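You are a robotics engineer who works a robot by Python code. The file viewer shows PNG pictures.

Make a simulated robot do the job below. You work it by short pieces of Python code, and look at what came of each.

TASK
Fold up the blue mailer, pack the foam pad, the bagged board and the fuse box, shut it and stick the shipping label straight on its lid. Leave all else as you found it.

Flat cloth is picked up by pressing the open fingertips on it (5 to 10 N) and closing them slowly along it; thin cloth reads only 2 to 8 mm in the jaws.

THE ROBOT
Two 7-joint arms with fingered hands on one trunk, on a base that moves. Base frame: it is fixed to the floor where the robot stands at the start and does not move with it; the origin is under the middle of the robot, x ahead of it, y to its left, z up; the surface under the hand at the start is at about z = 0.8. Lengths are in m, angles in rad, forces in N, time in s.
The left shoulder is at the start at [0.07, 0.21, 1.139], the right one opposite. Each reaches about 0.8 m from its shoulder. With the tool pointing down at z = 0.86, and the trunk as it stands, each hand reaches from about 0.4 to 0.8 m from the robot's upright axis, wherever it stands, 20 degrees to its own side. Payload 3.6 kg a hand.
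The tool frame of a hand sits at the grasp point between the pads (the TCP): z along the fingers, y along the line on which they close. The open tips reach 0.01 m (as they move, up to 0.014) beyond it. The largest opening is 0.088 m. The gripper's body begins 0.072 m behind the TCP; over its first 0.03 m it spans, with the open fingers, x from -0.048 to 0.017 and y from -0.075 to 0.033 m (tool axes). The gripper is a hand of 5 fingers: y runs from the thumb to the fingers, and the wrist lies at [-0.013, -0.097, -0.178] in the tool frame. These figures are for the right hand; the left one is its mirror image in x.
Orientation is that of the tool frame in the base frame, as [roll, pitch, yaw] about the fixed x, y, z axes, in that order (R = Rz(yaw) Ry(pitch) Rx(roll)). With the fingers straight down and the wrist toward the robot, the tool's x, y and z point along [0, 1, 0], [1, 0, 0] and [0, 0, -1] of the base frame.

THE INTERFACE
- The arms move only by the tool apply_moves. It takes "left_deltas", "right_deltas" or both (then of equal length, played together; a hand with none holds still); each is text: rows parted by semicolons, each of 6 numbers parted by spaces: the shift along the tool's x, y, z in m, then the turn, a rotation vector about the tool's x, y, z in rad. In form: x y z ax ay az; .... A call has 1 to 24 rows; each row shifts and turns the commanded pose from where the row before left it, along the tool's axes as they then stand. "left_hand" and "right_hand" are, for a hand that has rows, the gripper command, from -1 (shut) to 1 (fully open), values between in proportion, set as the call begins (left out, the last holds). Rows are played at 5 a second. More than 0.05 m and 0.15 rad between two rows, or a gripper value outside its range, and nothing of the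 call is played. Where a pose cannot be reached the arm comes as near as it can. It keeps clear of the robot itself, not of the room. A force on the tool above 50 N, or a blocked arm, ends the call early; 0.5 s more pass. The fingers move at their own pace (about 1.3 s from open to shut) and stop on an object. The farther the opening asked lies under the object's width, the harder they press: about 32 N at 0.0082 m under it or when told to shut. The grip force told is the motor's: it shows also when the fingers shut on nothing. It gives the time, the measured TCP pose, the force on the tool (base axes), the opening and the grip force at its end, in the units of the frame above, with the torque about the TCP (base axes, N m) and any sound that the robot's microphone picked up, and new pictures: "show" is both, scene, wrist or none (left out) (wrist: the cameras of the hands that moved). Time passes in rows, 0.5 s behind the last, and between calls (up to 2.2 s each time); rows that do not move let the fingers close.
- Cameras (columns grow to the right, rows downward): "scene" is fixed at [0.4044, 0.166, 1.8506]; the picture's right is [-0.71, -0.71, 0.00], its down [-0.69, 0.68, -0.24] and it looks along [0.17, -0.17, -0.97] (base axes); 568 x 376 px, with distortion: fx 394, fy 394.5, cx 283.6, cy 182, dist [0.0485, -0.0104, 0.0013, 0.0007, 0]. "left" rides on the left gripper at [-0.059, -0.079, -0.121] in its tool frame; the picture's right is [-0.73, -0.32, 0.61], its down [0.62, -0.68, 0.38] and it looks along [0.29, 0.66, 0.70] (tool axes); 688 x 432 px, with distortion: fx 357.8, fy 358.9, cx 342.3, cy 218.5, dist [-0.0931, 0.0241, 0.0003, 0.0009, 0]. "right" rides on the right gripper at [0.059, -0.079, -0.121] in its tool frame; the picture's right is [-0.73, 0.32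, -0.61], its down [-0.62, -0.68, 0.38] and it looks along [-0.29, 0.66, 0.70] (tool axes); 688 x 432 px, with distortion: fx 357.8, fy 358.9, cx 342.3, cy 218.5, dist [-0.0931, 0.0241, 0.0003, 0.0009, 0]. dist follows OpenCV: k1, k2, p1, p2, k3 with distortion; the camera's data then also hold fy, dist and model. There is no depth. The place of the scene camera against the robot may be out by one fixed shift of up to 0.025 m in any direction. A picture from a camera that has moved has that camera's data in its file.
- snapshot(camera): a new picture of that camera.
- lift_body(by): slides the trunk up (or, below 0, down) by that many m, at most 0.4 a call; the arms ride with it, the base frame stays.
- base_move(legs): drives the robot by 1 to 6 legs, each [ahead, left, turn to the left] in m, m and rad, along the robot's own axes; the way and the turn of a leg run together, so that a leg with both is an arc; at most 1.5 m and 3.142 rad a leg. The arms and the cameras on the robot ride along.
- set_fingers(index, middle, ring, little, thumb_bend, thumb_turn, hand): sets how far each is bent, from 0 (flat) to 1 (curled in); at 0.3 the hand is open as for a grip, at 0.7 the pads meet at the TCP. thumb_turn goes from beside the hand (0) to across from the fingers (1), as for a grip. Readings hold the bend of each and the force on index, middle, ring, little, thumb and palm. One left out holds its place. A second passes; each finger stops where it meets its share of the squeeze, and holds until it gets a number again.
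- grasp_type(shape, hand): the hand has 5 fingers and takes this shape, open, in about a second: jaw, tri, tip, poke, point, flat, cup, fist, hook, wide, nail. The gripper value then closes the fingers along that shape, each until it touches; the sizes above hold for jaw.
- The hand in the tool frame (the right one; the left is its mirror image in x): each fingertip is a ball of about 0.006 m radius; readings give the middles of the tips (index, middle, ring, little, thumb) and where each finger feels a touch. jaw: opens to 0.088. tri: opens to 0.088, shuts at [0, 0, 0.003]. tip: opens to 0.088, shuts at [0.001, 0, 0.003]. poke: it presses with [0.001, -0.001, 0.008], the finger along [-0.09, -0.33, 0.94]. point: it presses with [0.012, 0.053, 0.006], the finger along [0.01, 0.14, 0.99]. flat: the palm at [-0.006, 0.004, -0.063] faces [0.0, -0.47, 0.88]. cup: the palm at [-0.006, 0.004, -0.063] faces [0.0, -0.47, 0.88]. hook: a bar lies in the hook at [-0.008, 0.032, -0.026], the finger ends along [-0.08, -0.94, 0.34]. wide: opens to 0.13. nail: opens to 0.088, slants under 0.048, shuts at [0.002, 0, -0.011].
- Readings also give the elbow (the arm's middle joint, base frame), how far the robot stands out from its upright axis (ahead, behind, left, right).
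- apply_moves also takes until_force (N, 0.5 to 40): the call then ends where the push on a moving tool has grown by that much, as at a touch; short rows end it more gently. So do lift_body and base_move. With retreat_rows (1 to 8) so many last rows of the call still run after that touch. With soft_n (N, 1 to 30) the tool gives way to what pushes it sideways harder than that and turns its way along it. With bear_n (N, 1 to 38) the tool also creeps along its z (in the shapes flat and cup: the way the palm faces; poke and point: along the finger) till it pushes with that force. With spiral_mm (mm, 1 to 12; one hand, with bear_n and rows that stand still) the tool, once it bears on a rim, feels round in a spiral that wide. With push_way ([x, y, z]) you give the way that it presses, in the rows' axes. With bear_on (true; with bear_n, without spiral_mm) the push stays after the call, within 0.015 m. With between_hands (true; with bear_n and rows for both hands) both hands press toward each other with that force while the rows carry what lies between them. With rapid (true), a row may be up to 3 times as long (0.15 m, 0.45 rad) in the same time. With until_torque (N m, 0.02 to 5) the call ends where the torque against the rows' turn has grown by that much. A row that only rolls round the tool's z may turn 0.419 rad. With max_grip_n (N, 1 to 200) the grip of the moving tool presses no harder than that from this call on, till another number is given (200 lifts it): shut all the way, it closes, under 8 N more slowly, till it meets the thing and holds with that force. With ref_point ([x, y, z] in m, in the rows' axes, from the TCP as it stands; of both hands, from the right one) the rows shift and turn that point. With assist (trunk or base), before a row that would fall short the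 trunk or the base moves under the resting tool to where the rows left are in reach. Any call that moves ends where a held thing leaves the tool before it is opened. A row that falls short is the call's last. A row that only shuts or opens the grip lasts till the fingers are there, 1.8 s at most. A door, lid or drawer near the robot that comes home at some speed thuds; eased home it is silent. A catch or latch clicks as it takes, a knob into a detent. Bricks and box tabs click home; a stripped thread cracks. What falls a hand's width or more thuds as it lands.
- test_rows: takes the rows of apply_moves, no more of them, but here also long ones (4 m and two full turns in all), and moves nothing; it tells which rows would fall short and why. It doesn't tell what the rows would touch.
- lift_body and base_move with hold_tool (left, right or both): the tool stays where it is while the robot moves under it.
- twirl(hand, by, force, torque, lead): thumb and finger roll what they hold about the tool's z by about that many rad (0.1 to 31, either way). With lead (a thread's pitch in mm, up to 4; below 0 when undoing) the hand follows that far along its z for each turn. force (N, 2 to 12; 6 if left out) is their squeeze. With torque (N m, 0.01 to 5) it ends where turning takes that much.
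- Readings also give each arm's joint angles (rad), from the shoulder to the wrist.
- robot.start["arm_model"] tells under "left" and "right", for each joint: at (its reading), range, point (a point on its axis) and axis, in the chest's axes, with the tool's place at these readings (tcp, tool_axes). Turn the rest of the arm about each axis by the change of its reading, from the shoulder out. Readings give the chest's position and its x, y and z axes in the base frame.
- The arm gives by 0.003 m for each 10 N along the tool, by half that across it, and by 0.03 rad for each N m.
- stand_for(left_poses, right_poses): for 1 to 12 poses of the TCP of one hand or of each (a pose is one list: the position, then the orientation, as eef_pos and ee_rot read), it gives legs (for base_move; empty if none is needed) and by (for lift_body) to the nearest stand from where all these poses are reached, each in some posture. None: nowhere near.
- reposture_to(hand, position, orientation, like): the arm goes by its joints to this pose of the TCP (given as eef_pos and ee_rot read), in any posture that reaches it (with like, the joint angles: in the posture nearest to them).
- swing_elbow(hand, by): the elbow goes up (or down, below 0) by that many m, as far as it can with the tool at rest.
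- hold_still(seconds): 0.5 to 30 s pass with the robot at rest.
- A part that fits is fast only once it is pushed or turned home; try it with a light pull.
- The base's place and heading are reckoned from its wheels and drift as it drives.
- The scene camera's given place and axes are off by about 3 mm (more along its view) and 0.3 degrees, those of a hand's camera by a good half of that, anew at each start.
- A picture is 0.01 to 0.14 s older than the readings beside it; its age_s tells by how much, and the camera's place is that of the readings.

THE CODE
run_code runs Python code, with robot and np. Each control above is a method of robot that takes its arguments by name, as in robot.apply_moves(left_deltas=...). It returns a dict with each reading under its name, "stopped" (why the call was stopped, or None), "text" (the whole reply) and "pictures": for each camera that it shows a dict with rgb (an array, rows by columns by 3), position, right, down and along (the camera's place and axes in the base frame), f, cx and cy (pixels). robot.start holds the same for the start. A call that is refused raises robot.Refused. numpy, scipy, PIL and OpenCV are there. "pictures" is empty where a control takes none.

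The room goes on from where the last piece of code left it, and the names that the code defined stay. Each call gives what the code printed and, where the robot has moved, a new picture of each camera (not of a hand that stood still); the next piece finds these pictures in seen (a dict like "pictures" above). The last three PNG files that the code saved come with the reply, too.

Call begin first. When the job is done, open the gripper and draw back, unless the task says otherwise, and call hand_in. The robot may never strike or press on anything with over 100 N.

Request:
begin()

```text
The code runs in /workdir/runs/start0.
time_s: 0.0
left_eef_pos: [0.5258, 0.1598, 1.0156]
left_ee_rot: [-3.139, -0.002, 1.571]
left_wrist_force: [0.3, -0.3, 1.2]
left_wrist_torque: [0.01, -0.01, 0.04]
left_grip_width: 0.0878
left_gripper_force: 0.0
left_shape: jaw
left_bend: [0.3, 0.3, 0.3, 0.3, 0.3, 0.97]
left_finger forces: [0.1, 0.0, 0.0, 0.0, 0.0, 0.1]
left_fingertips: [[-0.0056, 0.0491, 0.002], [0.0088, 0.0506, 0.0029], [0.024, 0.0497, -0.0004], [0.0354, 0.048, -0.0168], [0.0003, -0.0498, 0.0014]]
left_joint angles: [1.676, 0.88, -1.51, 2.04, 1.098, -1.412, 1.19]
left_elbow: [0.2848, 0.4291, 1.1645]
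right_eef_pos: [0.453, -0.3469, 1.0496]
right_ee_rot: [-3.141, 0.0, 1.571]
right_wrist_force: [0.3, 0.2, 0.5]
right_wrist_torque: [0.0, 0.0, -0.01]
right_grip_width: 0.0878
right_gripper_force: 0.1
right_shape: jaw
right_bend: [0.3, 0.3, 0.3, 0.3, 0.3, 0.97]
right_finger forces: [0.0, 0.1, 0.0, 0.0, 0.0, 0.0]
right_fingertips: [[0.0048, 0.0488, 0.0027], [-0.009, 0.05, 0.0022], [-0.0231, 0.0502, 0.0001], [-0.0361, 0.0484, -0.0157], [0.0002, -0.0499, 0.0008]]
right_joint angles: [0.038, 2.105, -0.024, 2.162, 1.597, -0.763, 0.745]
right_elbow: [0.092, -0.4752, 1.2951]
trunk travel left (down, up): [-0.675, 0.265]
robot x, y, heading: [-0.0009, 0.0002, -0.004]
stands out: [0.59, 0.267, 0.491, 0.553]
chest position: [0.0022, -0.0007, 1.1389]
chest axes: [[1.0, 0.0, -0.0023], [0.0, 1.0, 0.0005], [0.0023, -0.0005, 1.0]]
at 0 s; pictures: scene, right, left
```

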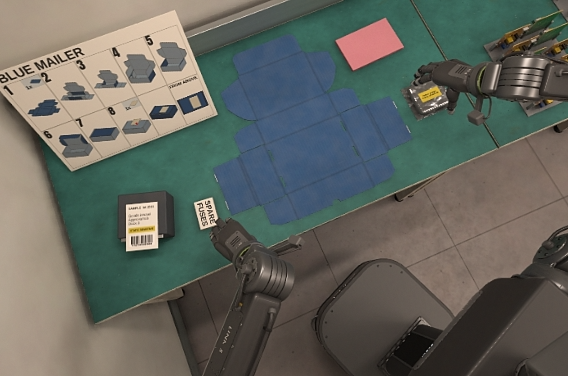

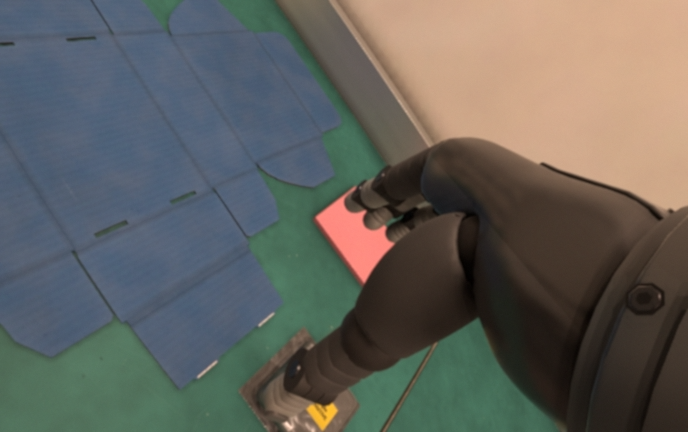

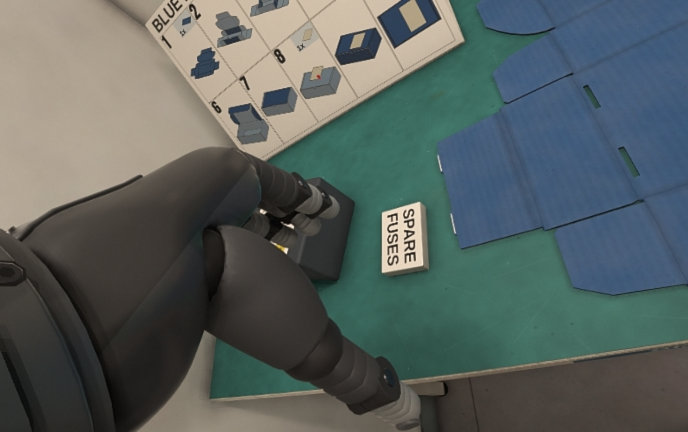

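```python
import numpy as np, cv2
from PIL import Image
print(robot.start.keys())
P=robot.start['pictures']
for k,v in P.items():
    print(k,{a:(b if a!='rgb' else b.shape) for a,b in v.items()})
def save(img,name,s=1,box=None):
    im=Image.fromarray(img)
    if box: im=im.crop(box)
    if s!=1: im=im.resize((int(im.width*s),int(im.height*s)),Image.LANCZOS)
    im.save(name)
save(P['scene']['rgb'],'a.png',3)
save(P['scene']['rgb'],'b.png',6,(0,0,230,180))
print(robot.start['arm_model'])
```

```text
dict_keys(['stopped', 'text', 'time_s', 'left_eef_pos', 'left_ee_rot', 'left_wrist_force', 'left_wrist_torque', 'left_grip_width', 'left_gripper_force', 'left_shape', 'left_bend', 'left_finger forces', 'left_fingertips', 'left_joint angles', 'left_elbow', 'right_eef_pos', 'right_ee_rot', 'right_wrist_force', 'right_wrist_torque', 'right_grip_width', 'right_gripper_force', 'right_shape', 'right_bend', 'right_finger forces', 'right_fingertips', 'right_joint angles', 'right_elbow', 'trunk travel left (down, up)', 'robot x, y, heading', 'stands out', 'chest position', 'chest axes', 'pictures', 'arm_model'])
scene {'position': array([0.4044, 0.166 , 1.8506]), 'right': array([-0.7057, -0.7085,  0.    ]), 'down': array([-0.6876,  0.6849, -0.2412]), 'along': array([ 0.1709, -0.1702, -0.9705]), 'f': 394.0, 'cx': 283.6, 'cy': 182.0, 'fy': 394.5, 'dist': array([ 0.0485, -0.0104,  0.0013,  0.0007,  0.    ]), 'model': 'radial', 'age_s': 0.027, 'rgb': (376, 568, 3)}
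right {'position': array([ 0.3746, -0.2884,  1.1703]), 'right': array([ 0.323 , -0.7265,  0.6065]), 'down': array([-0.6815, -0.6231, -0.3836]), 'along': array([ 0.6566, -0.2894, -0.6964]), 'f': 357.8, 'cx': 342.3, 'cy': 218.5, 'fy': 358.9, 'dist': array([-0.0931,  0.0241,  0.0003,  0.0009,  0.    ]), 'model': 'radial', 'age_s': 0.022, 'rgb': (432, 688, 3)}
left {'position': array([0.447 , 0.1005, 1.1386]), 'right': array([-0.3236, -0.7265, -0.6063]), 'down': array([-0.6811,  0.6236, -0.3837]), 'along': array([ 0.6568,  0.2887, -0.6966]), 'f': 357.8, 'cx': 342.3, 'cy': 218.5, 'fy': 358.9, 'dist': array([-0.0931,  0.0241,  0.0003,  0.0009,  0.    ]), 'model': 'radial', 'age_s': 0.053, 'rgb': (432, 688, 3)}
{'left': {'at': [1.67534, 0.87912, -1.50954, 2.04116, 1.09781, -1.41215, 1.18944], 'range': [[-1.15192, 2.96706], [-0.40143, 2.56563], [-2.56563, 2.56563], [0.03491, 2.51327], [-2.86234, 2.86234], [-1.41372, 1.41372], [-3.00197, 3.00197]], 'point': [[0.0674, 0.1429, 0.0002], [0.0674, 0.2109, 0.0002], [0.1258, 0.2817, 0.0064], [0.284, 0.4286, 0.0251], [0.3467, 0.3548, 0.0378], [0.4235, 0.1733, 0.0569], [0.4568, 0.1733, 0.0131]], 'axis': [[0.0, -1.0, 0.0005], [-0.1065, 0.0005, 0.9943], [-0.6342, -0.7702, -0.0676], [0.1532, -0.0395, -0.9874], [-0.3882, 0.9165, -0.0969], [-0.7393, -0.3724, -0.5611], [-0.6047, 0.0004, 0.7965]], 'slides': [False, False, False, False, False, False, False], 'tcp': [0.5211, 0.1606, -0.1205], 'tool_axes': [[0.0, 1.0, -0.0005], [1.0, 0.0, 0.0036], [0.0036, -0.0005, -1.0]]}, 'right': {'at': [0.0377, 2.10557, -0.02531, 2.16176, 1.5975, -0.76341, 0.74526], 'range': [[-1.15192, 2.96706], [-0.40143, 2.56563], [-2.56563, 2.56563], [0.03491, 2.51327], [-2.86234, 2.86234], [-1.41372, 1.41372], [-3.00197, 3.00197]], 'point': [[0.0674, -0.1418, 0.0004], [0.0674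, -0.2097, 0.0004], [0.0655, -0.2889, 0.0473], [0.0903, -0.474, 0.1573], [0.1844, -0.4513, 0.1449], [0.3511, -0.3585, 0.0916], [0.3843, -0.3585, 0.0478]], 'axis': [[0.0, -1.0, 0.0005], [-0.9992, 0.0, -0.04], [-0.0204, -0.8601, 0.5097], [-0.0092, 0.5099, 0.8602], [0.8415, 0.4686, -0.2688], [0.5402, -0.7347, 0.4104], [0.6044, -0.0006, -0.7967]], 'slides': [False, False, False, False, False, False, False], 'tcp': [0.4485, -0.346, -0.0859], 'tool_axes': [[0.0001, 1.0, -0.0006], [1.0, -0.0001, 0.0033], [0.0033, -0.0006, -1.0]]}}
at 0 s; pictures: a.png, b.png
```

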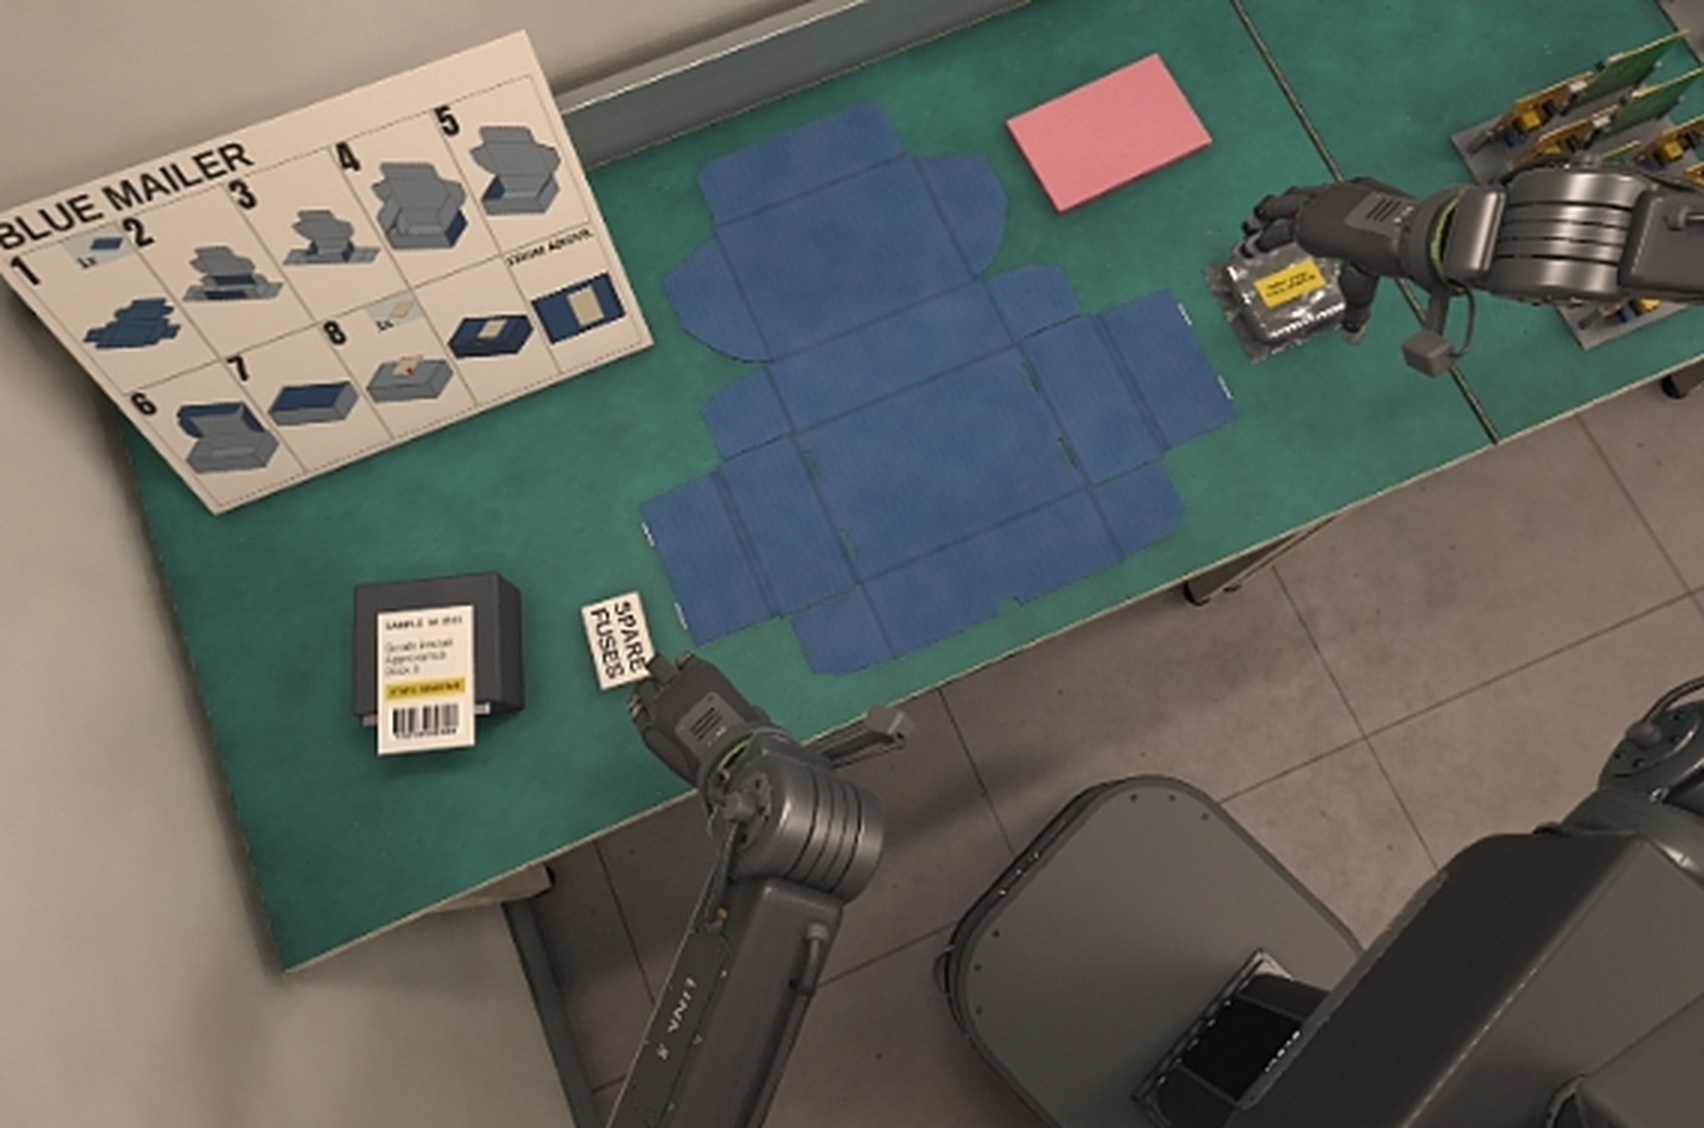

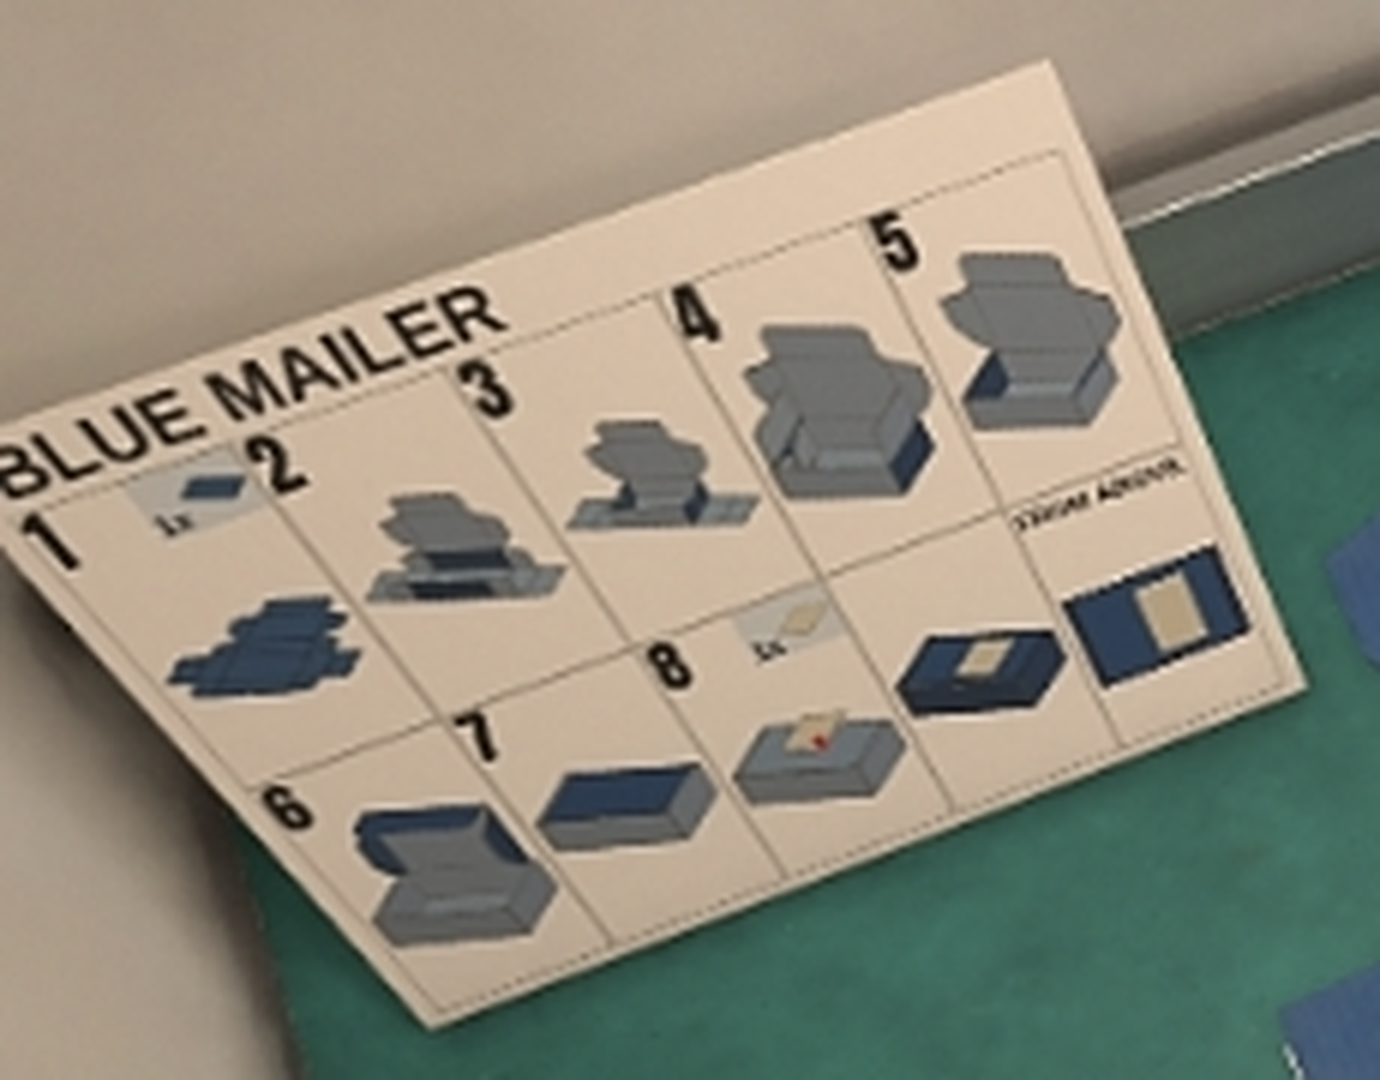

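```python
from scipy.spatial.transform import Rotation as Rot
from PIL import ImageDraw
def Kd(c):
    return np.array([[c['f'],0,c['cx']],[0,c.get('fy',c['f']),c['cy']],[0,0,1.]]), np.array(c.get('dist',np.zeros(5)),float)
def camR(c): return np.array([c['right'],c['down'],c['along']],float)
def ray(c,uv):
    K,d=Kd(c)
    p=cv2.undistortPointsIter(np.array(uv,float).reshape(-1,1,2),K,d,None,None,(cv2.TERM_CRITERIA_COUNT|cv2.TERM_CRITERIA_EPS,50,1e-9)).reshape(-1,2)
    v=np.c_[p,np.ones(len(p))]@camR(c)
    return v/np.linalg.norm(v,axis=1,keepdims=True)
def onz(c,uv,z):
    v=ray(c,uv); o=np.array(c['position'])
    return o+v*((z-o[2])/v[:,2])[:,None]
def proj(c,X):
    X=np.array(X,float).reshape(-1,3)
    q=(X-np.array(c['position']))@camR(c).T
    K,d=Kd(c)
    zz=np.where(q[:,2]>1e-3,q[:,2],np.nan)
    x=q[:,0]/zz;y=q[:,1]/zz;r2=x*x+y*y
    r2=np.where(r2<2.2,r2,np.nan)
    rad=1+d[0]*r2+d[1]*r2**2+d[4]*r2**3
    xd=x*rad+2*d[2]*x*y+d[3]*(r2+2*x*x); yd=y*rad+d[2]*(r2+2*y*y)+2*d[3]*x*y
    return np.c_[K[0,0]*xd+K[0,2],K[1,1]*yd+K[1,2]]
def rect(c,O,U,V,w,h,res=0.001):
    # picture of plane: pixel (i,j)-> O+U*i*res+V*j*res
    i,j=np.meshgrid(np.arange(int(w/res)),np.arange(int(h/res)))
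    X=np.array(O)+i[...,None]*res*np.array(U)+j[...,None]*res*np.array(V)
    uv=np.nan_to_num(proj(c,X.reshape(-1,3)),nan=-10).astype(np.float32).reshape(i.shape+(2,))
    return cv2.remap(np.ascontiguousarray(c['rgb']),uv[...,0],uv[...,1],cv2.INTER_CUBIC)
def top(c,z,x0,x1,y0,y1,res=0.001,grid=0.05):
    im=rect(c,[x1,y1,z],[0,-1,0],[-1,0,0],y1-y0,x1-x0,res)
    im=Image.fromarray(im);d=ImageDraw.Draw(im,'RGBA')
    if grid:
        for x in np.arange(np.ceil(x0/grid)*grid,x1,grid):
            r=(x1-x)/res; d.line([(0,r),(im.width,r)],fill=(255,255,0,60)); d.text((2,r),'%.2f'%x,fill=(255,255,0,255))
        for y in np.arange(np.ceil(y0/grid)*grid,y1,grid):
            r=(y1-y)/res; d.line([(r,0),(r,im.height)],fill=(255,255,0,60)); d.text((r,2),'%.2f'%y,fill=(255,255,0,255))
    return im
def tri(cs,uvs):
    A=np.zeros((3,3));b=np.zeros(3)
    for c,uv in zip(cs,uvs):
        v=ray(c,uv)[0];M=np.eye(3)-np.outer(v,v);A+=M;b+=M@np.array(c['position'])
    X=np.linalg.solve(A,b)
    return X,[np.round(proj(c,X)[0]-uv,1) for c,uv in zip(cs,uvs)]
np.set_printoptions(precision=4,suppress=True,linewidth=160)
P0=P
top(P['scene'],0.8,0.2,1.2,-0.7,0.8).save('a.png')
top(P['left'],0.8,0.3,1.0,-0.5,0.6).save('b.png')
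top(P['right'],0.8,0.3,1.0,-0.6,0.5).save('c.png')
```

```text
at 0 s; pictures: a.png, b.png, c.png
```

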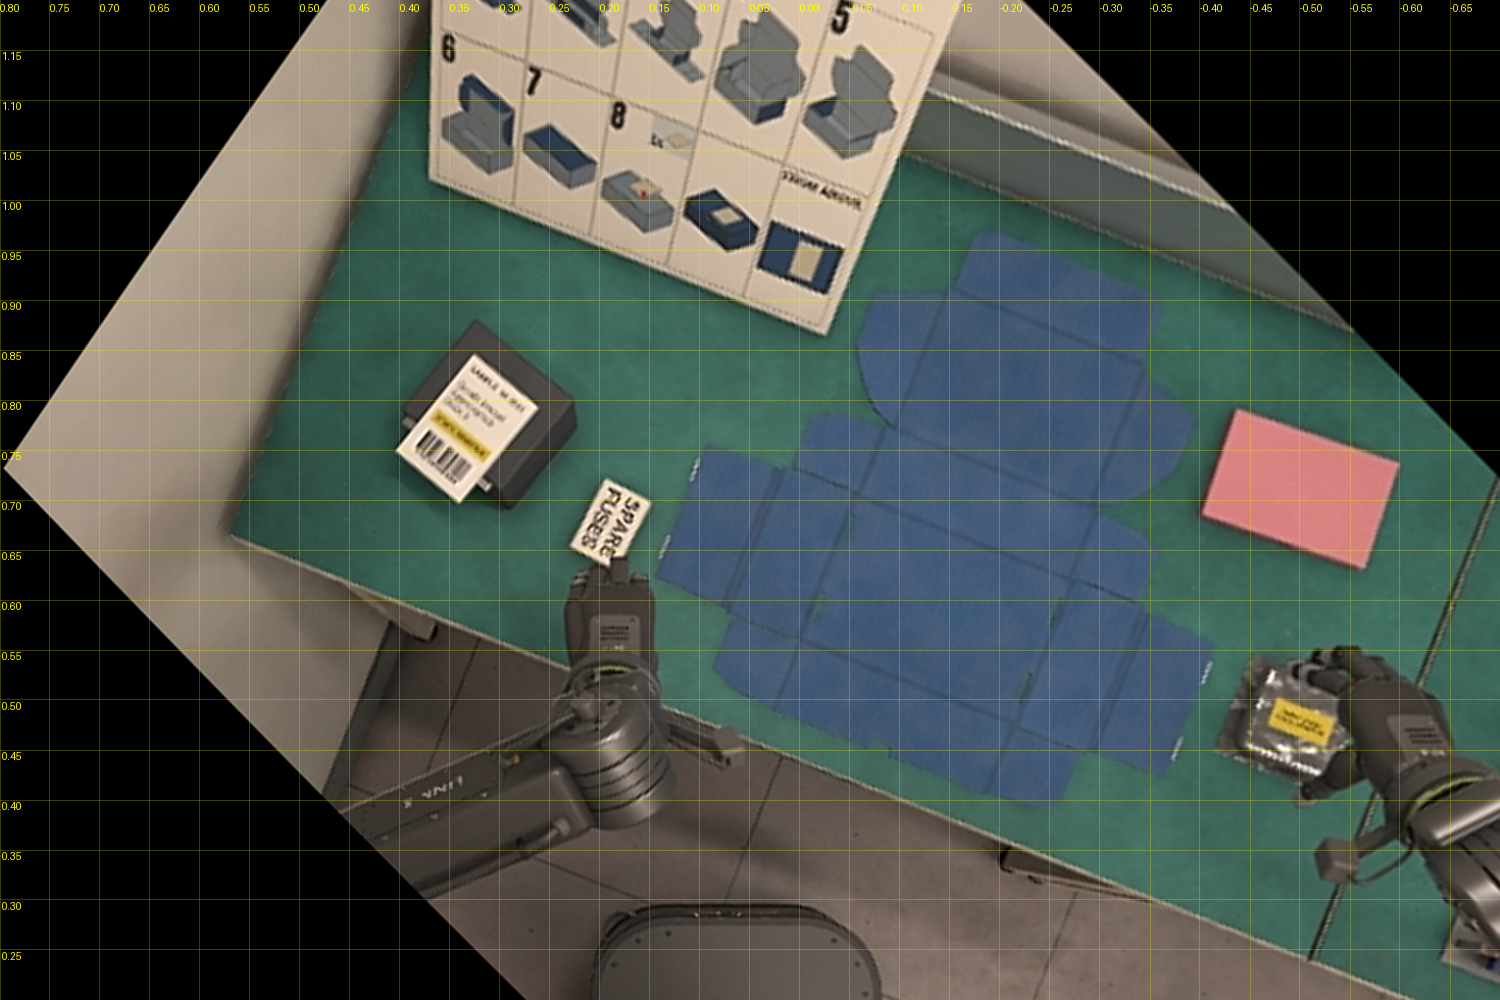

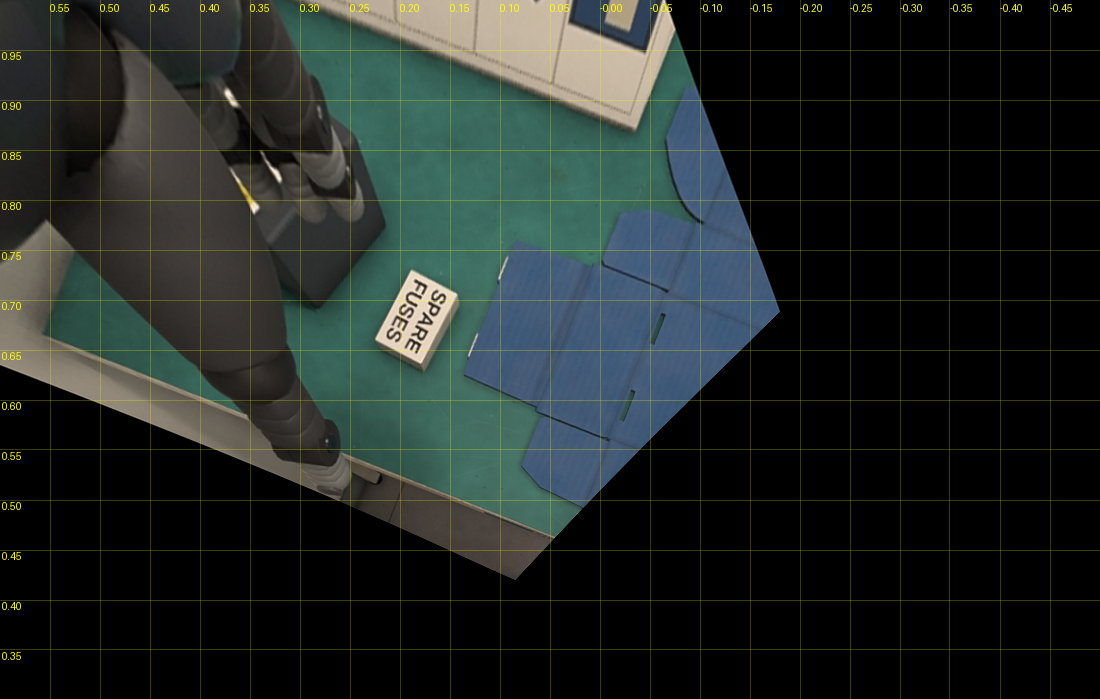

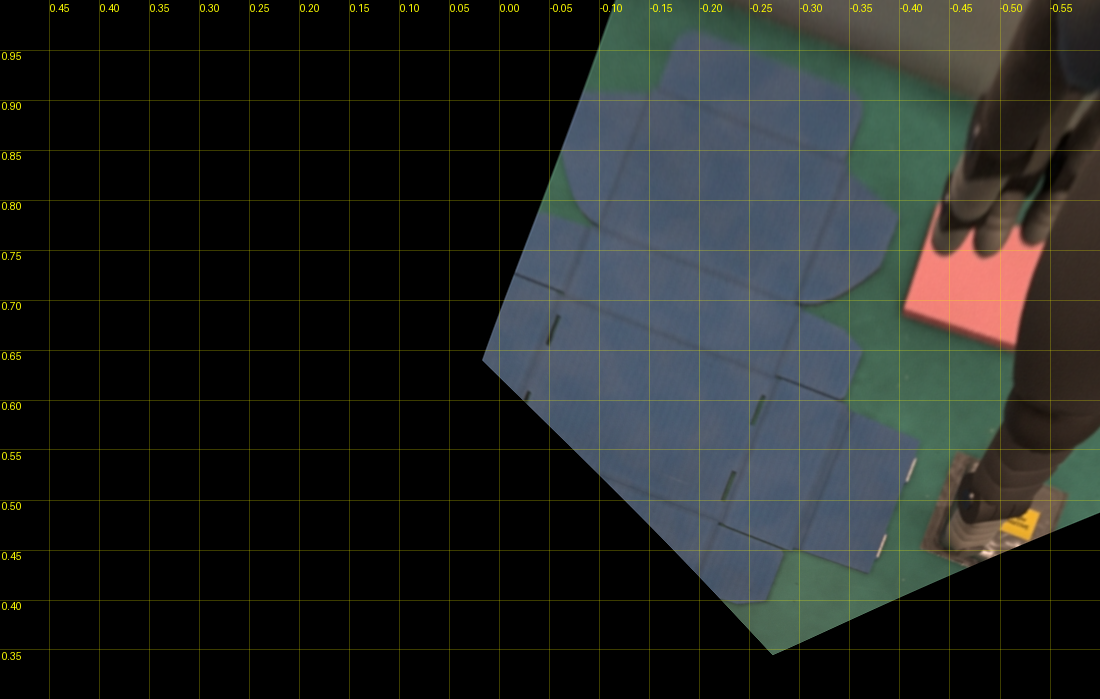

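```python
S=dict(robot.start)
def upd(r):
    for k,v in r.items():
        if k not in('pictures',): S[k]=v
    return r
def pose(h):
    return np.array(S[h+'_eef_pos'],float), Rot.from_euler('xyz',S[h+'_ee_rot']).as_matrix()
CMD={h:pose(h) for h in('left','right')}
def brief(r=None,hs=('left','right')):
    r=r or S
    if r.get('stopped'): print('STOPPED:',r['stopped'])
    for h in hs:
        print(h,np.array(S[h+'_eef_pos']),np.array(S[h+'_ee_rot']),'F',S[h+'_wrist_force'],'w',S[h+'_grip_width'],'ff',S[h+'_finger forces'])
def interp(p0,R0,p1,R1,n):
    rv=Rot.from_matrix(R0.T@R1).as_rotvec()
    return [(p0+(p1-p0)*(i+1)/n,R0@Rot.from_rotvec(rv*(i+1)/n).as_matrix()) for i in range(n)]
def nsteps(p0,R0,p1,R1,dp=0.04,da=0.13):
    return max(1,int(np.ceil(max(np.linalg.norm(p1-p0)/dp,Rot.from_matrix(R0.T@R1).magnitude()/da)-1e-9)))
def rows(p0,R0,path):
    out=[]
    for p,R in path:
        d=R0.T@(p-p0);a=Rot.from_matrix(R0.T@R).as_rotvec()
        out.append(' '.join('%.5f'%x for x in np.r_[d,a]));p0,R0=p,R
    return '; '.join(out)
CAMT={'left':(np.array([-0.059,-0.079,-0.121]),),'right':(np.array([0.059,-0.079,-0.121]),)}
for h in('left','right'):
    p,R=pose(h);c=P0[h]
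    CAMT[h]=(R.T@(c['position']-p),R.T@camR(c).T)
    print(CAMT[h])
def lookpose(h,eye,target,up=(0,0,1),roll=0):
    a=np.array(target,float)-eye;a/=np.linalg.norm(a)
    r=np.cross(a,up);r/=np.linalg.norm(r);d=np.cross(a,r)
    Rc=np.c_[r,d,a]@Rot.from_rotvec([0,0,roll]).as_matrix()
    U,_,Vt=np.linalg.svd(Rc@CAMT[h][1].T);R=U@Vt
    return np.array(eye)-R@CAMT[h][0],R
p0,R0=pose('left')
R1=Rot.from_euler('z',-0.7).as_matrix()@Rot.from_euler('y',-0.35).as_matrix()@R0
p1=np.array([0.72,0.27,1.05])
r=robot.test_rows(left_deltas=rows(p0,R0,interp(p0,R0,p1,R1,8)))
print(r['text']); print(r.keys())
```

```text
(array([-0.059 , -0.0791, -0.1229]), array([[-0.7276,  0.623 ,  0.2872],
       [-0.3222, -0.68  ,  0.6587],
       [ 0.6057,  0.3867,  0.6955]]))
(array([ 0.0585, -0.0785, -0.1207]), array([[-0.7266, -0.623 , -0.2895],
       [ 0.3225, -0.6814,  0.657 ],
       [-0.6067,  0.384 ,  0.696 ]]))
every row is in reach
left fingertips at the last pose, as now bent (base frame): [[0.751, 0.236, 1.066], [0.761, 0.246, 1.066], [0.769, 0.258, 1.069], [0.772, 0.272, 1.083], [0.683, 0.3, 1.033]]
dict_keys(['stopped', 'text', 'every row is in reach', 'left fingertips at the last pose, as now bent (base frame)', 'pictures'])
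at 0 s; pictures: scene
```

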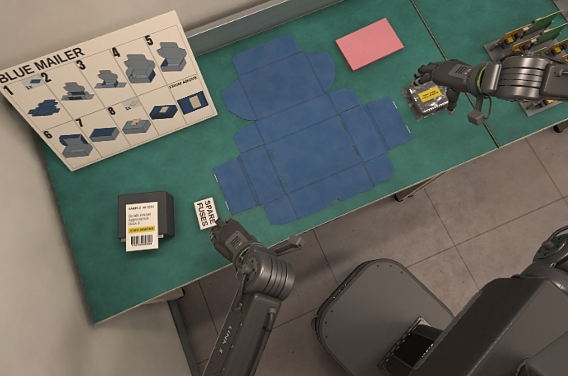

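```python
LOG=[]
def play(paths,**kw):
    # paths: {hand:[(p,R),...]}
    n=max(len(v) for v in paths.values())
    paths={h:list(v)+[v[-1]]*(n-len(v)) for h,v in paths.items()}
    r=None
    for i in range(0,n,24):
        a={h+'_deltas':rows(*CMD[h],v[i:i+24]) for h,v in paths.items()}
        r=upd(robot.apply_moves(**a,**kw));LOG.append(r['text'])
        for h,v in paths.items(): CMD[h]=v[i:i+24][-1]
        if r['stopped'] or any(k in kw for k in('bear_n','soft_n')):
            for h in paths: CMD[h]=pose(h)
        extra=[l for l in r['text'].split('\n') if not l.startswith(('left_','right_','time_s','trunk travel','robot x','stands out','chest '))]
        if extra: print('>>',' | '.join(extra))
        if r['stopped']: break
    return r
def line(h,p=None,R=None,dp=0.04,da=0.13,start=None):
    p0,R0=start or CMD[h]
    p=p0 if p is None else np.array(p,float);R=R0 if R is None else R
    return interp(p0,R0,p,R,nsteps(p0,R0,p,R,dp,da))
def go(h,p=None,R=None,dp=0.04,da=0.13,**kw):
    r=play({h:line(h,p,R,dp,da)},**kw)
    e=pose(h)[0]-CMD[h][0];ea=Rot.from_matrix(pose(h)[1].T@CMD[h][1]).magnitude()
    if np.linalg.norm(e)>0.003 or ea>0.03: print('ERR',h,e,ea)
    return r
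def snap(c):
    return robot.snapshot(camera=c)['pictures'][c]
R1=Rot.from_euler('z',-0.5).as_matrix()@Rot.from_euler('y',-0.3).as_matrix()@R0
go('left',[0.78,0.25,1.05],R1);brief()
c=snap('left');save(c['rgb'],'a.png',2)
```

```text
>> left joints allow a turn about the tool's z of: [0.0, 0.0]
left [0.781  0.2487 1.0513] [2.843 0.001 1.071] F [0.1, 0.6, 0.1] w 0.0878 ff [0.0, 0.0, 0.0, 0.0, 0.0, 0.0]
right [ 0.4542 -0.3476  1.051 ] [-3.141 -0.002  1.571] F [-0.6, 0.2, -1.2] w 0.0878 ff [0.1, 0.1, 0.0, 0.0, 0.0, 0.1]
at 3 s; pictures: scene, left, a.png
```

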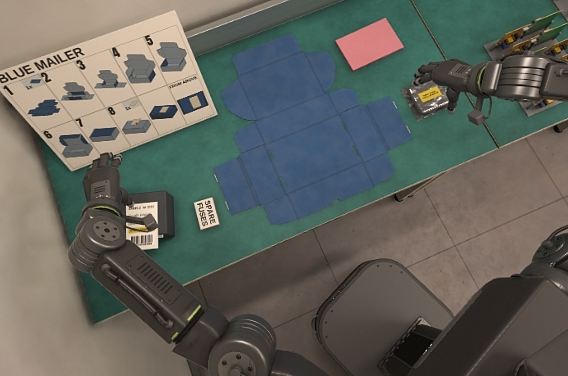

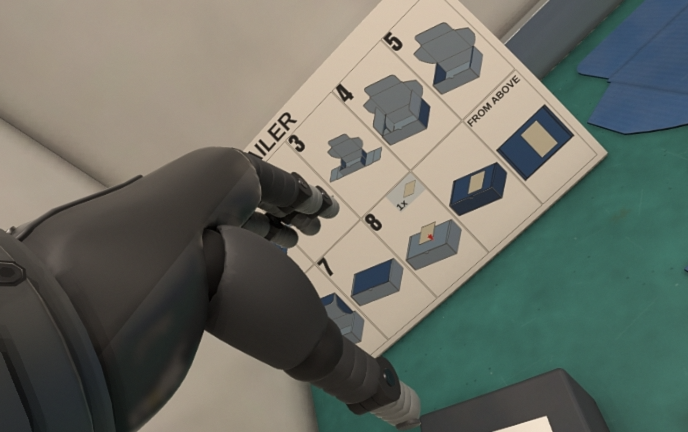

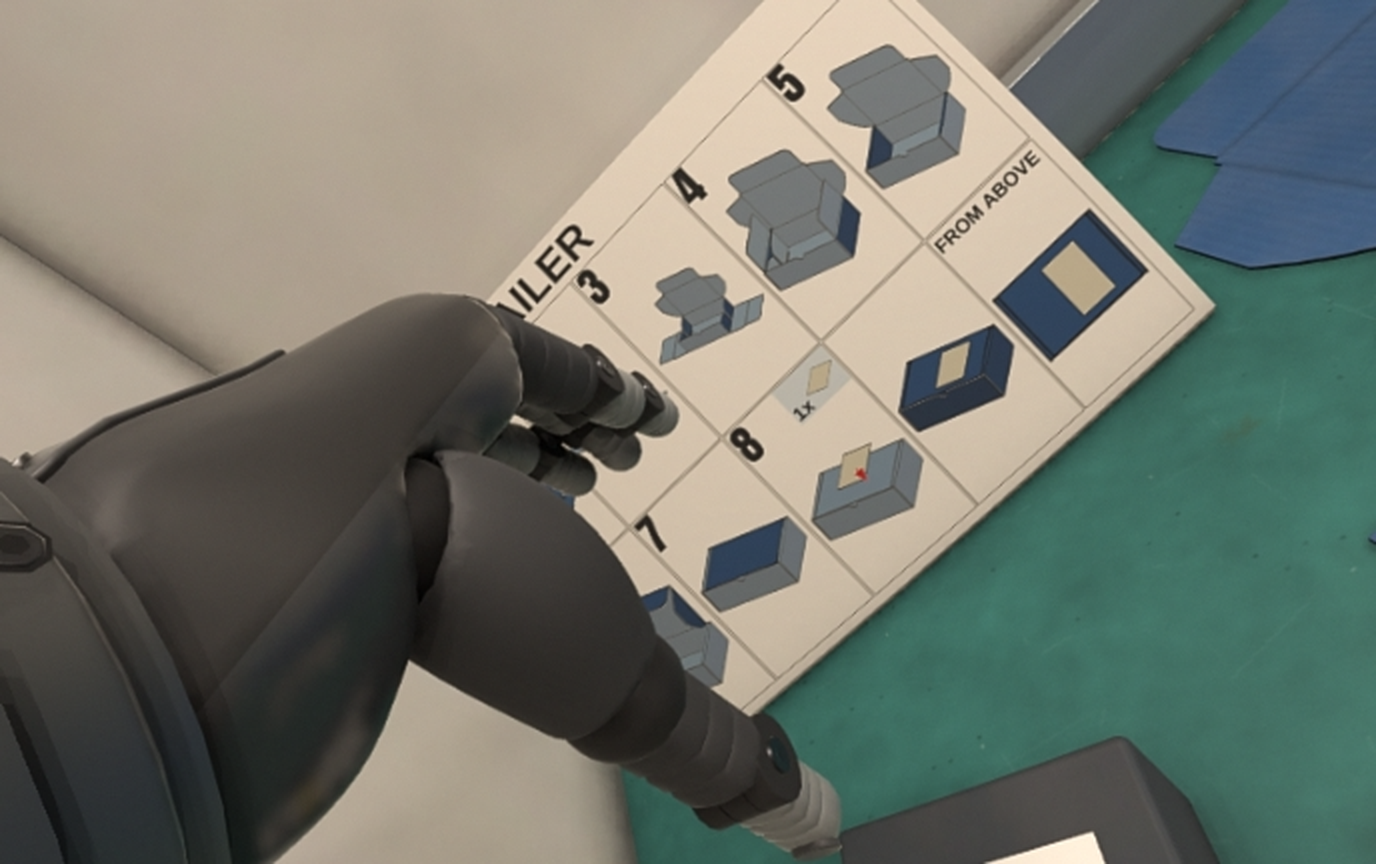

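```python
cardpic=c
def Rz(a): return Rot.from_euler('z',a).as_matrix()
def Ry(a): return Rot.from_euler('y',a).as_matrix()
def Rx(a): return Rot.from_euler('x',a).as_matrix()
DOWN=np.array([[0,1,0],[1,0,0],[0,0,-1.]]).T
# card plane
A=onz(P0['left'],[465,42],0.8)[0];B=onz(P0['scene'],[72,171],0.8)[0]+[0.003,-0.008,0]
X,e=tri([P0['scene'],c],[np.array([217.5,114.5]),np.array([607,153.])]);print(X,e,A,B)
U=(A-B)/np.linalg.norm(A-B);N=np.cross([0,0,1],U)
tilt=np.radians(45)
V=-(N*np.cos(tilt)+np.array([0,0,1])*np.sin(tilt))
Image.fromarray(rect(c,B-V*0.3,U,V,0.45,0.3,0.0003)).save('a.png')
go('left',[0.60,0.42,1.0],Rz(-0.37)@Ry(-0.15)@DOWN);brief()
```

```text
[ 0.8546 -0.0209  0.8204] [array([0.1, 0.1]), array([-0.5, -0. ])] [ 0.867  -0.0343  0.8   ] [1.023  0.3616 0.8   ]
>> left joints allow a turn about the tool's z of: [0.698, -2.094]
ERR left [-0.0021 -0.0008  0.0022] 0.005874057857981661
left [0.5979 0.4192 1.0022] [2.986 0.    1.199] F [-0.1, -0.5, 0.3] w 0.0878 ff [0.0, 0.1, 0.0, 0.1, 0.0, 0.0]
right [ 0.4536 -0.3464  1.0514] [-3.141  0.     1.571] F [-0.3, -0.5, 0.0] w 0.0878 ff [0.1, 0.0, 0.0, 0.0, 0.0, 0.0]
at 6 s; pictures: scene, left, a.png
```

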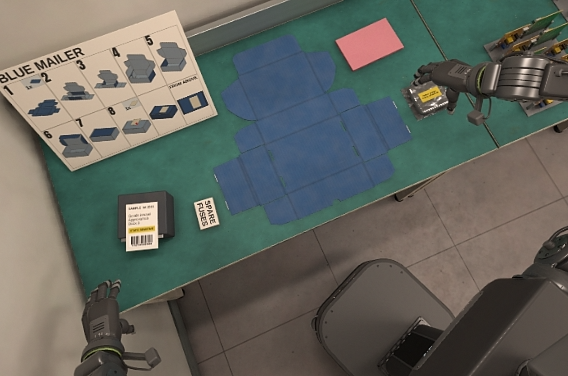

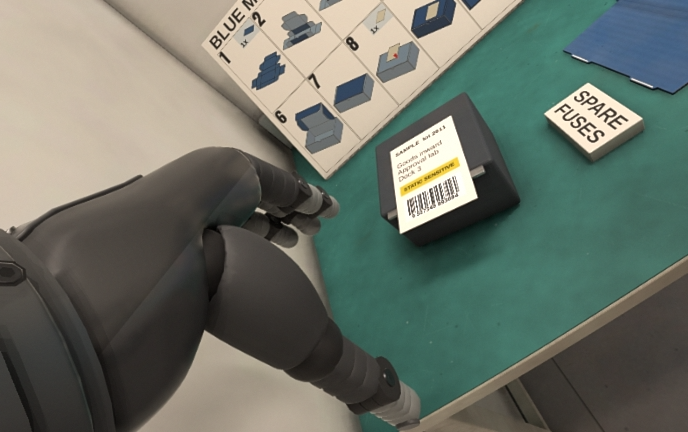

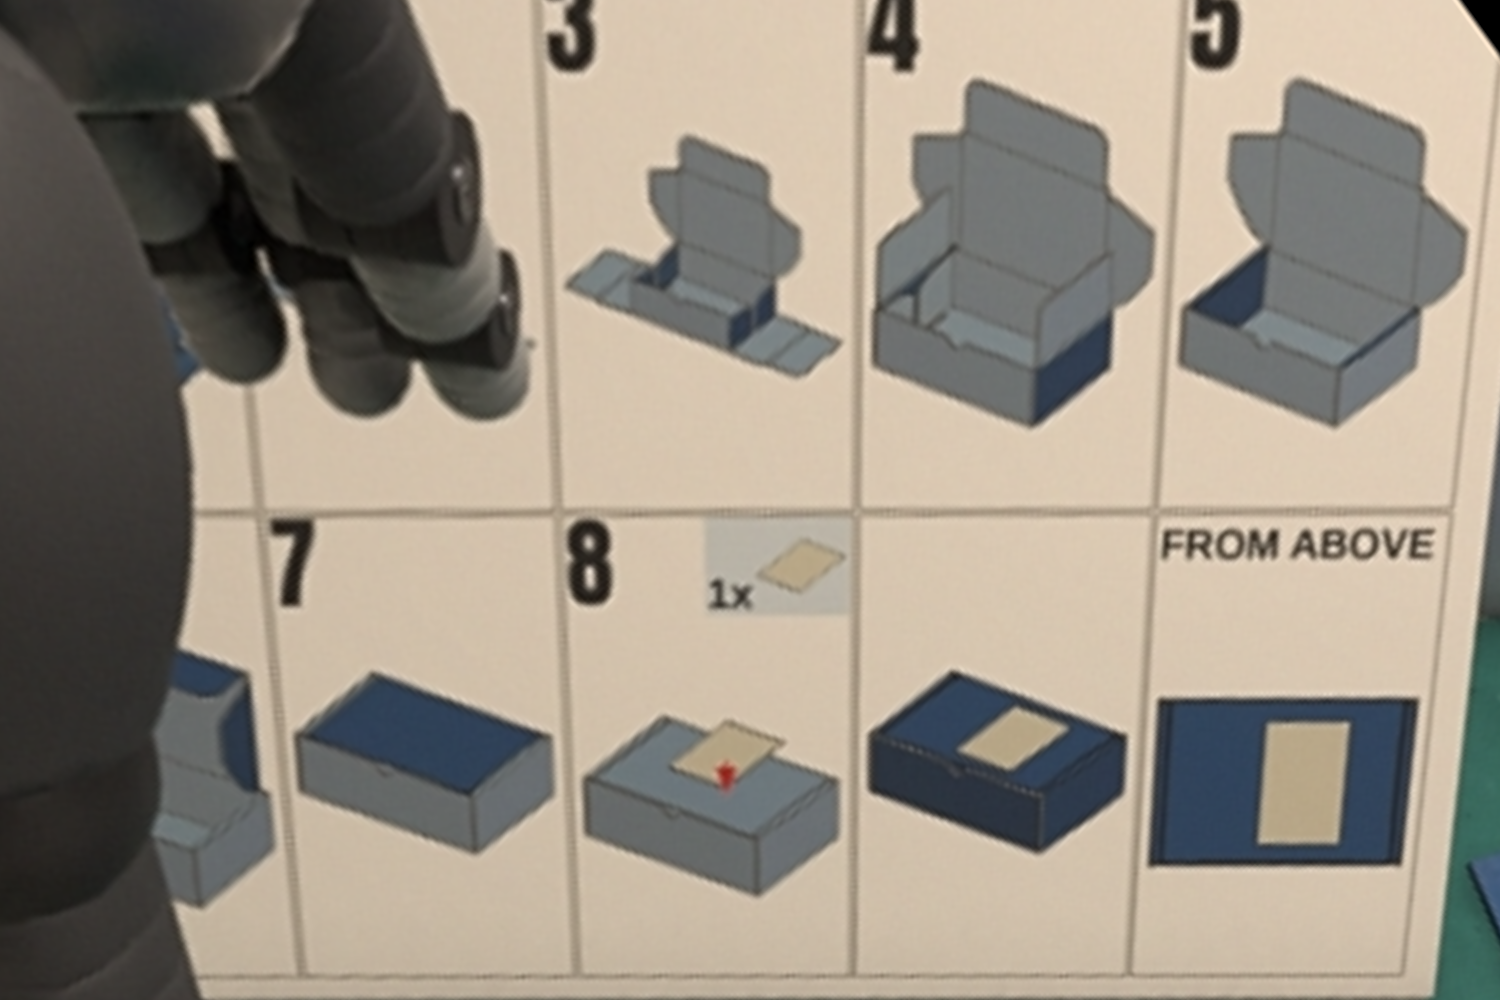

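```python
labelpic1=seen['left']
print(S['left_elbow'])
go('left',[0.55,0.15,1.05],DOWN)
r=upd(robot.lift_body(by=0.1))
r=upd(robot.base_move(legs=[[0.0,0.0,-0.371]]))
print(r['text'])
for h in CMD: CMD[h]=pose(h)
```

```text
[0.1965, 0.4907, 1.1248]
>> left joints allow a turn about the tool's z of: [1.745, -1.222]
time_s: 11.3
left_eef_pos: [0.5649, -0.057, 1.1504]
left_ee_rot: [3.139, -0.002, 1.196]
left_wrist_force: [0.6, -0.1, -0.6]
left_wrist_torque: [0.0, -0.02, 0.04]
left_grip_width: 0.0878
left_gripper_force: 0.0
left_shape: jaw
left_bend: [0.3, 0.3, 0.3, 0.3, 0.3, 0.97]
left_finger forces: [0.1, 0.0, 0.1, 0.1, 0.0, 0.0]
left_fingertips: [[-0.0056, 0.0491, 0.002], [0.0088, 0.0506, 0.0029], [0.024, 0.0497, -0.0004], [0.0354, 0.048, -0.0168], [0.0003, -0.0498, 0.0014]]
left_joint angles: [1.897, 0.803, -1.684, 1.916, 1.234, -1.326, 1.164]
left_elbow: [0.4207, 0.2791, 1.314]
right_eef_pos: [0.2985, -0.4869, 1.1507]
right_ee_rot: [-3.139, 0.001, 1.203]
right_wrist_force: [0.4, -0.2, -0.6]
right_wrist_torque: [-0.02, 0.01, 0.03]
right_grip_width: 0.0878
right_gripper_force: 0.1
right_shape: jaw
right_bend: [0.3, 0.3, 0.3, 0.3, 0.3, 0.97]
right_finger forces: [0.0, 0.0, 0.1, 0.0, 0.0, 0.0]
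right_fingertips: [[0.0048, 0.0488, 0.0027], [-0.009, 0.05, 0.0022], [-0.0231, 0.0502, 0.0001], [-0.0361, 0.0484, -0.0157], [0.0002, -0.0499, 0.0008]]
right_joint angles: [0.038, 2.107, -0.024, 2.161, 1.6, -0.764, 0.744]
right_elbow: [-0.0833, -0.4774, 1.3956]
trunk travel left (down, up): [-0.775, 0.165]
robot x, y, heading: [0.0026, 0.0012, -0.369]
stands out: [0.612, 0.267, 0.477, 0.552]
chest position: [0.0029, -0.0015, 1.2375]
chest axes: [[0.9327, -0.3607, -0.0025], [0.3607, 0.9327, 0.0], [0.0023, -0.0009, 1.0]]
at 11 s; pictures: scene, right, left
```

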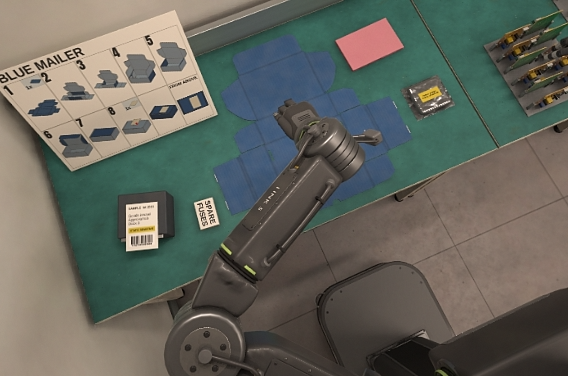

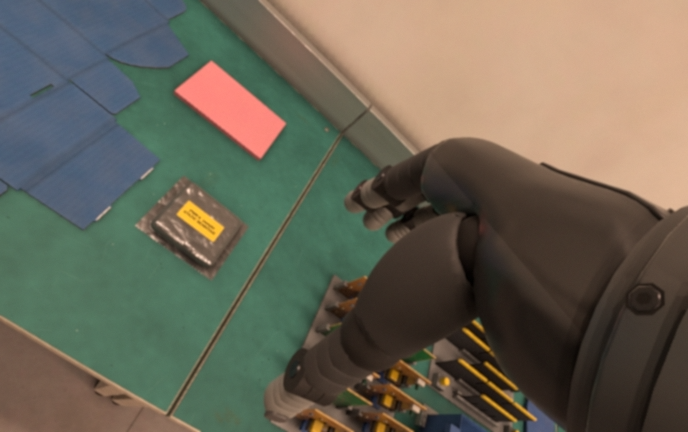

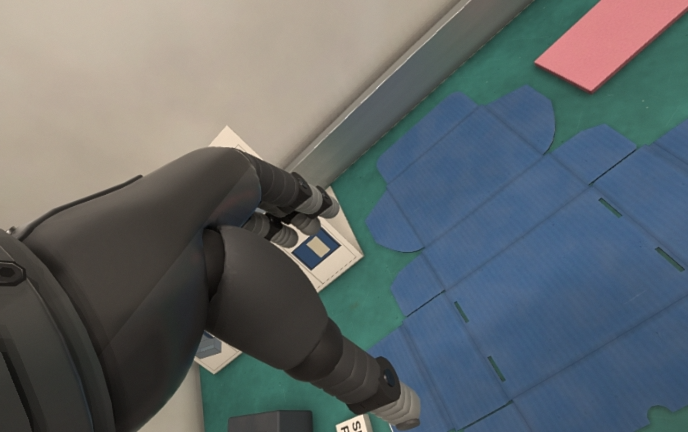

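```python
WA=-0.371;RW=Rz(WA)   # base = RW @ W
def pose(h):
    return RW.T@np.array(S[h+'_eef_pos'],float), RW.T@Rot.from_euler('xyz',S[h+'_ee_rot']).as_matrix()
def force(h): return RW.T@np.array(S[h+'_wrist_force'],float)
def tips(h):
    p,R=pose(h);return p+np.array(S[h+'_fingertips'])@R.T
CMD={h:pose(h) for h in('left','right')}
def W(c):
    if c.get('W'): return c
    c=dict(c)
    for k in('position','right','down','along'): c[k]=RW.T@np.array(c[k],float)
    c['W']=True;return c
def snap(c): return W(robot.snapshot(camera=c)['pictures'][c])
def brief(hs=('left','right')):
    if isinstance(hs,str): hs=(hs,)
    for h in hs:
        p,R=pose(h)
        print(h,p,'rv',np.degrees(Rot.from_matrix(R@DOWN.T).as_rotvec()).round(1),'F',force(h).round(1),'w',S[h+'_grip_width'],'ff',S[h+'_finger forces'],'q',np.round(S[h+'_joint angles'],2))
AM=robot.start['arm_model']
def chest():
    return RW.T@np.array(S['chest position']), RW.T@np.array(S['chest axes']).T
def fk(h,q,full=False):
    m=AM[h];R=np.eye(3);t=np.zeros(3);pts=[];axs=[]
    for i in range(7):
        a=np.array(m['axis'][i]);a=a/np.linalg.norm(a);pt=np.array(m['point'][i])
        pts.append(R@pt+t);axs.append(R@a)
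        Ri=Rot.from_rotvec(a*(q[i]-m['at'][i])).as_matrix()
        t=t+R@(pt-Ri@pt);R=R@Ri
    cp,cR=chest()
    p=cp+cR@(R@np.array(m['tcp'])+t);Rt=cR@R@np.array(m['tool_axes']).T
    if full: return p,Rt,cp+np.array(pts)@cR.T,np.array(axs)@cR.T
    return p,Rt
for h in CMD: print(fk(h,S[h+'_joint angles'])[0],pose(h)[0], Rot.from_matrix(fk(h,S[h+'_joint angles'])[1].T@pose(h)[1]).magnitude())
def ik(h,p,R,q0=None,it=60,margin=0.04,off=np.zeros(3)):
    q=np.array(S[h+'_joint angles'] if q0 is None else q0,float);rg=np.array(AM[h]['range']);lo,hi=rg[:,0]+margin,rg[:,1]-margin
    p=np.array(p)-off
    for k in range(it):
        pp,RR,pts,axs=fk(h,q,True)
        e=np.r_[p-pp,0.3*Rot.from_matrix(R@RR.T).as_rotvec()]
        if np.linalg.norm(e)<2e-4: break
        J=np.r_[np.cross(axs,pp-pts).T,0.3*axs.T]
        free=np.ones(7)
        for _ in range(3):
            Jf=J*free;dq=Jf.T@np.linalg.solve(Jf@Jf.T+1e-4*np.eye(6),e)
            bad=((q<=lo+1e-6)&(dq<0))|((q>=hi-1e-6)&(dq>0))
            if not bad.any():break
            free[bad]=0
        dq*=min(1,0.3/(np.abs(dq).max()+1e-9));q=np.clip(q+dq,lo,hi)
    return q,np.linalg.norm(e)
sc=W(seen['scene']);cl=W(seen['left']);cr=W(seen['right'])
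top(W(P0['scene']),0.8,0.35,1.1,-0.55,0.7,0.0008).save('a.png')
top(cl,0.802,0.4,1.0,-0.3,0.45,0.0005).save('b.png')
top(W(P0['right']),0.802,0.4,1.0,-0.4,0.35,0.0005).save('c.png')
```

```text
[0.5464 0.1521 1.1507] [0.5471 0.1517 1.1504] 0.003533778257739758
[ 0.4523 -0.3454  1.1512] [ 0.4547 -0.3456  1.1507] 0.003830372971904472
at 11 s; pictures: a.png, b.png, c.png
```

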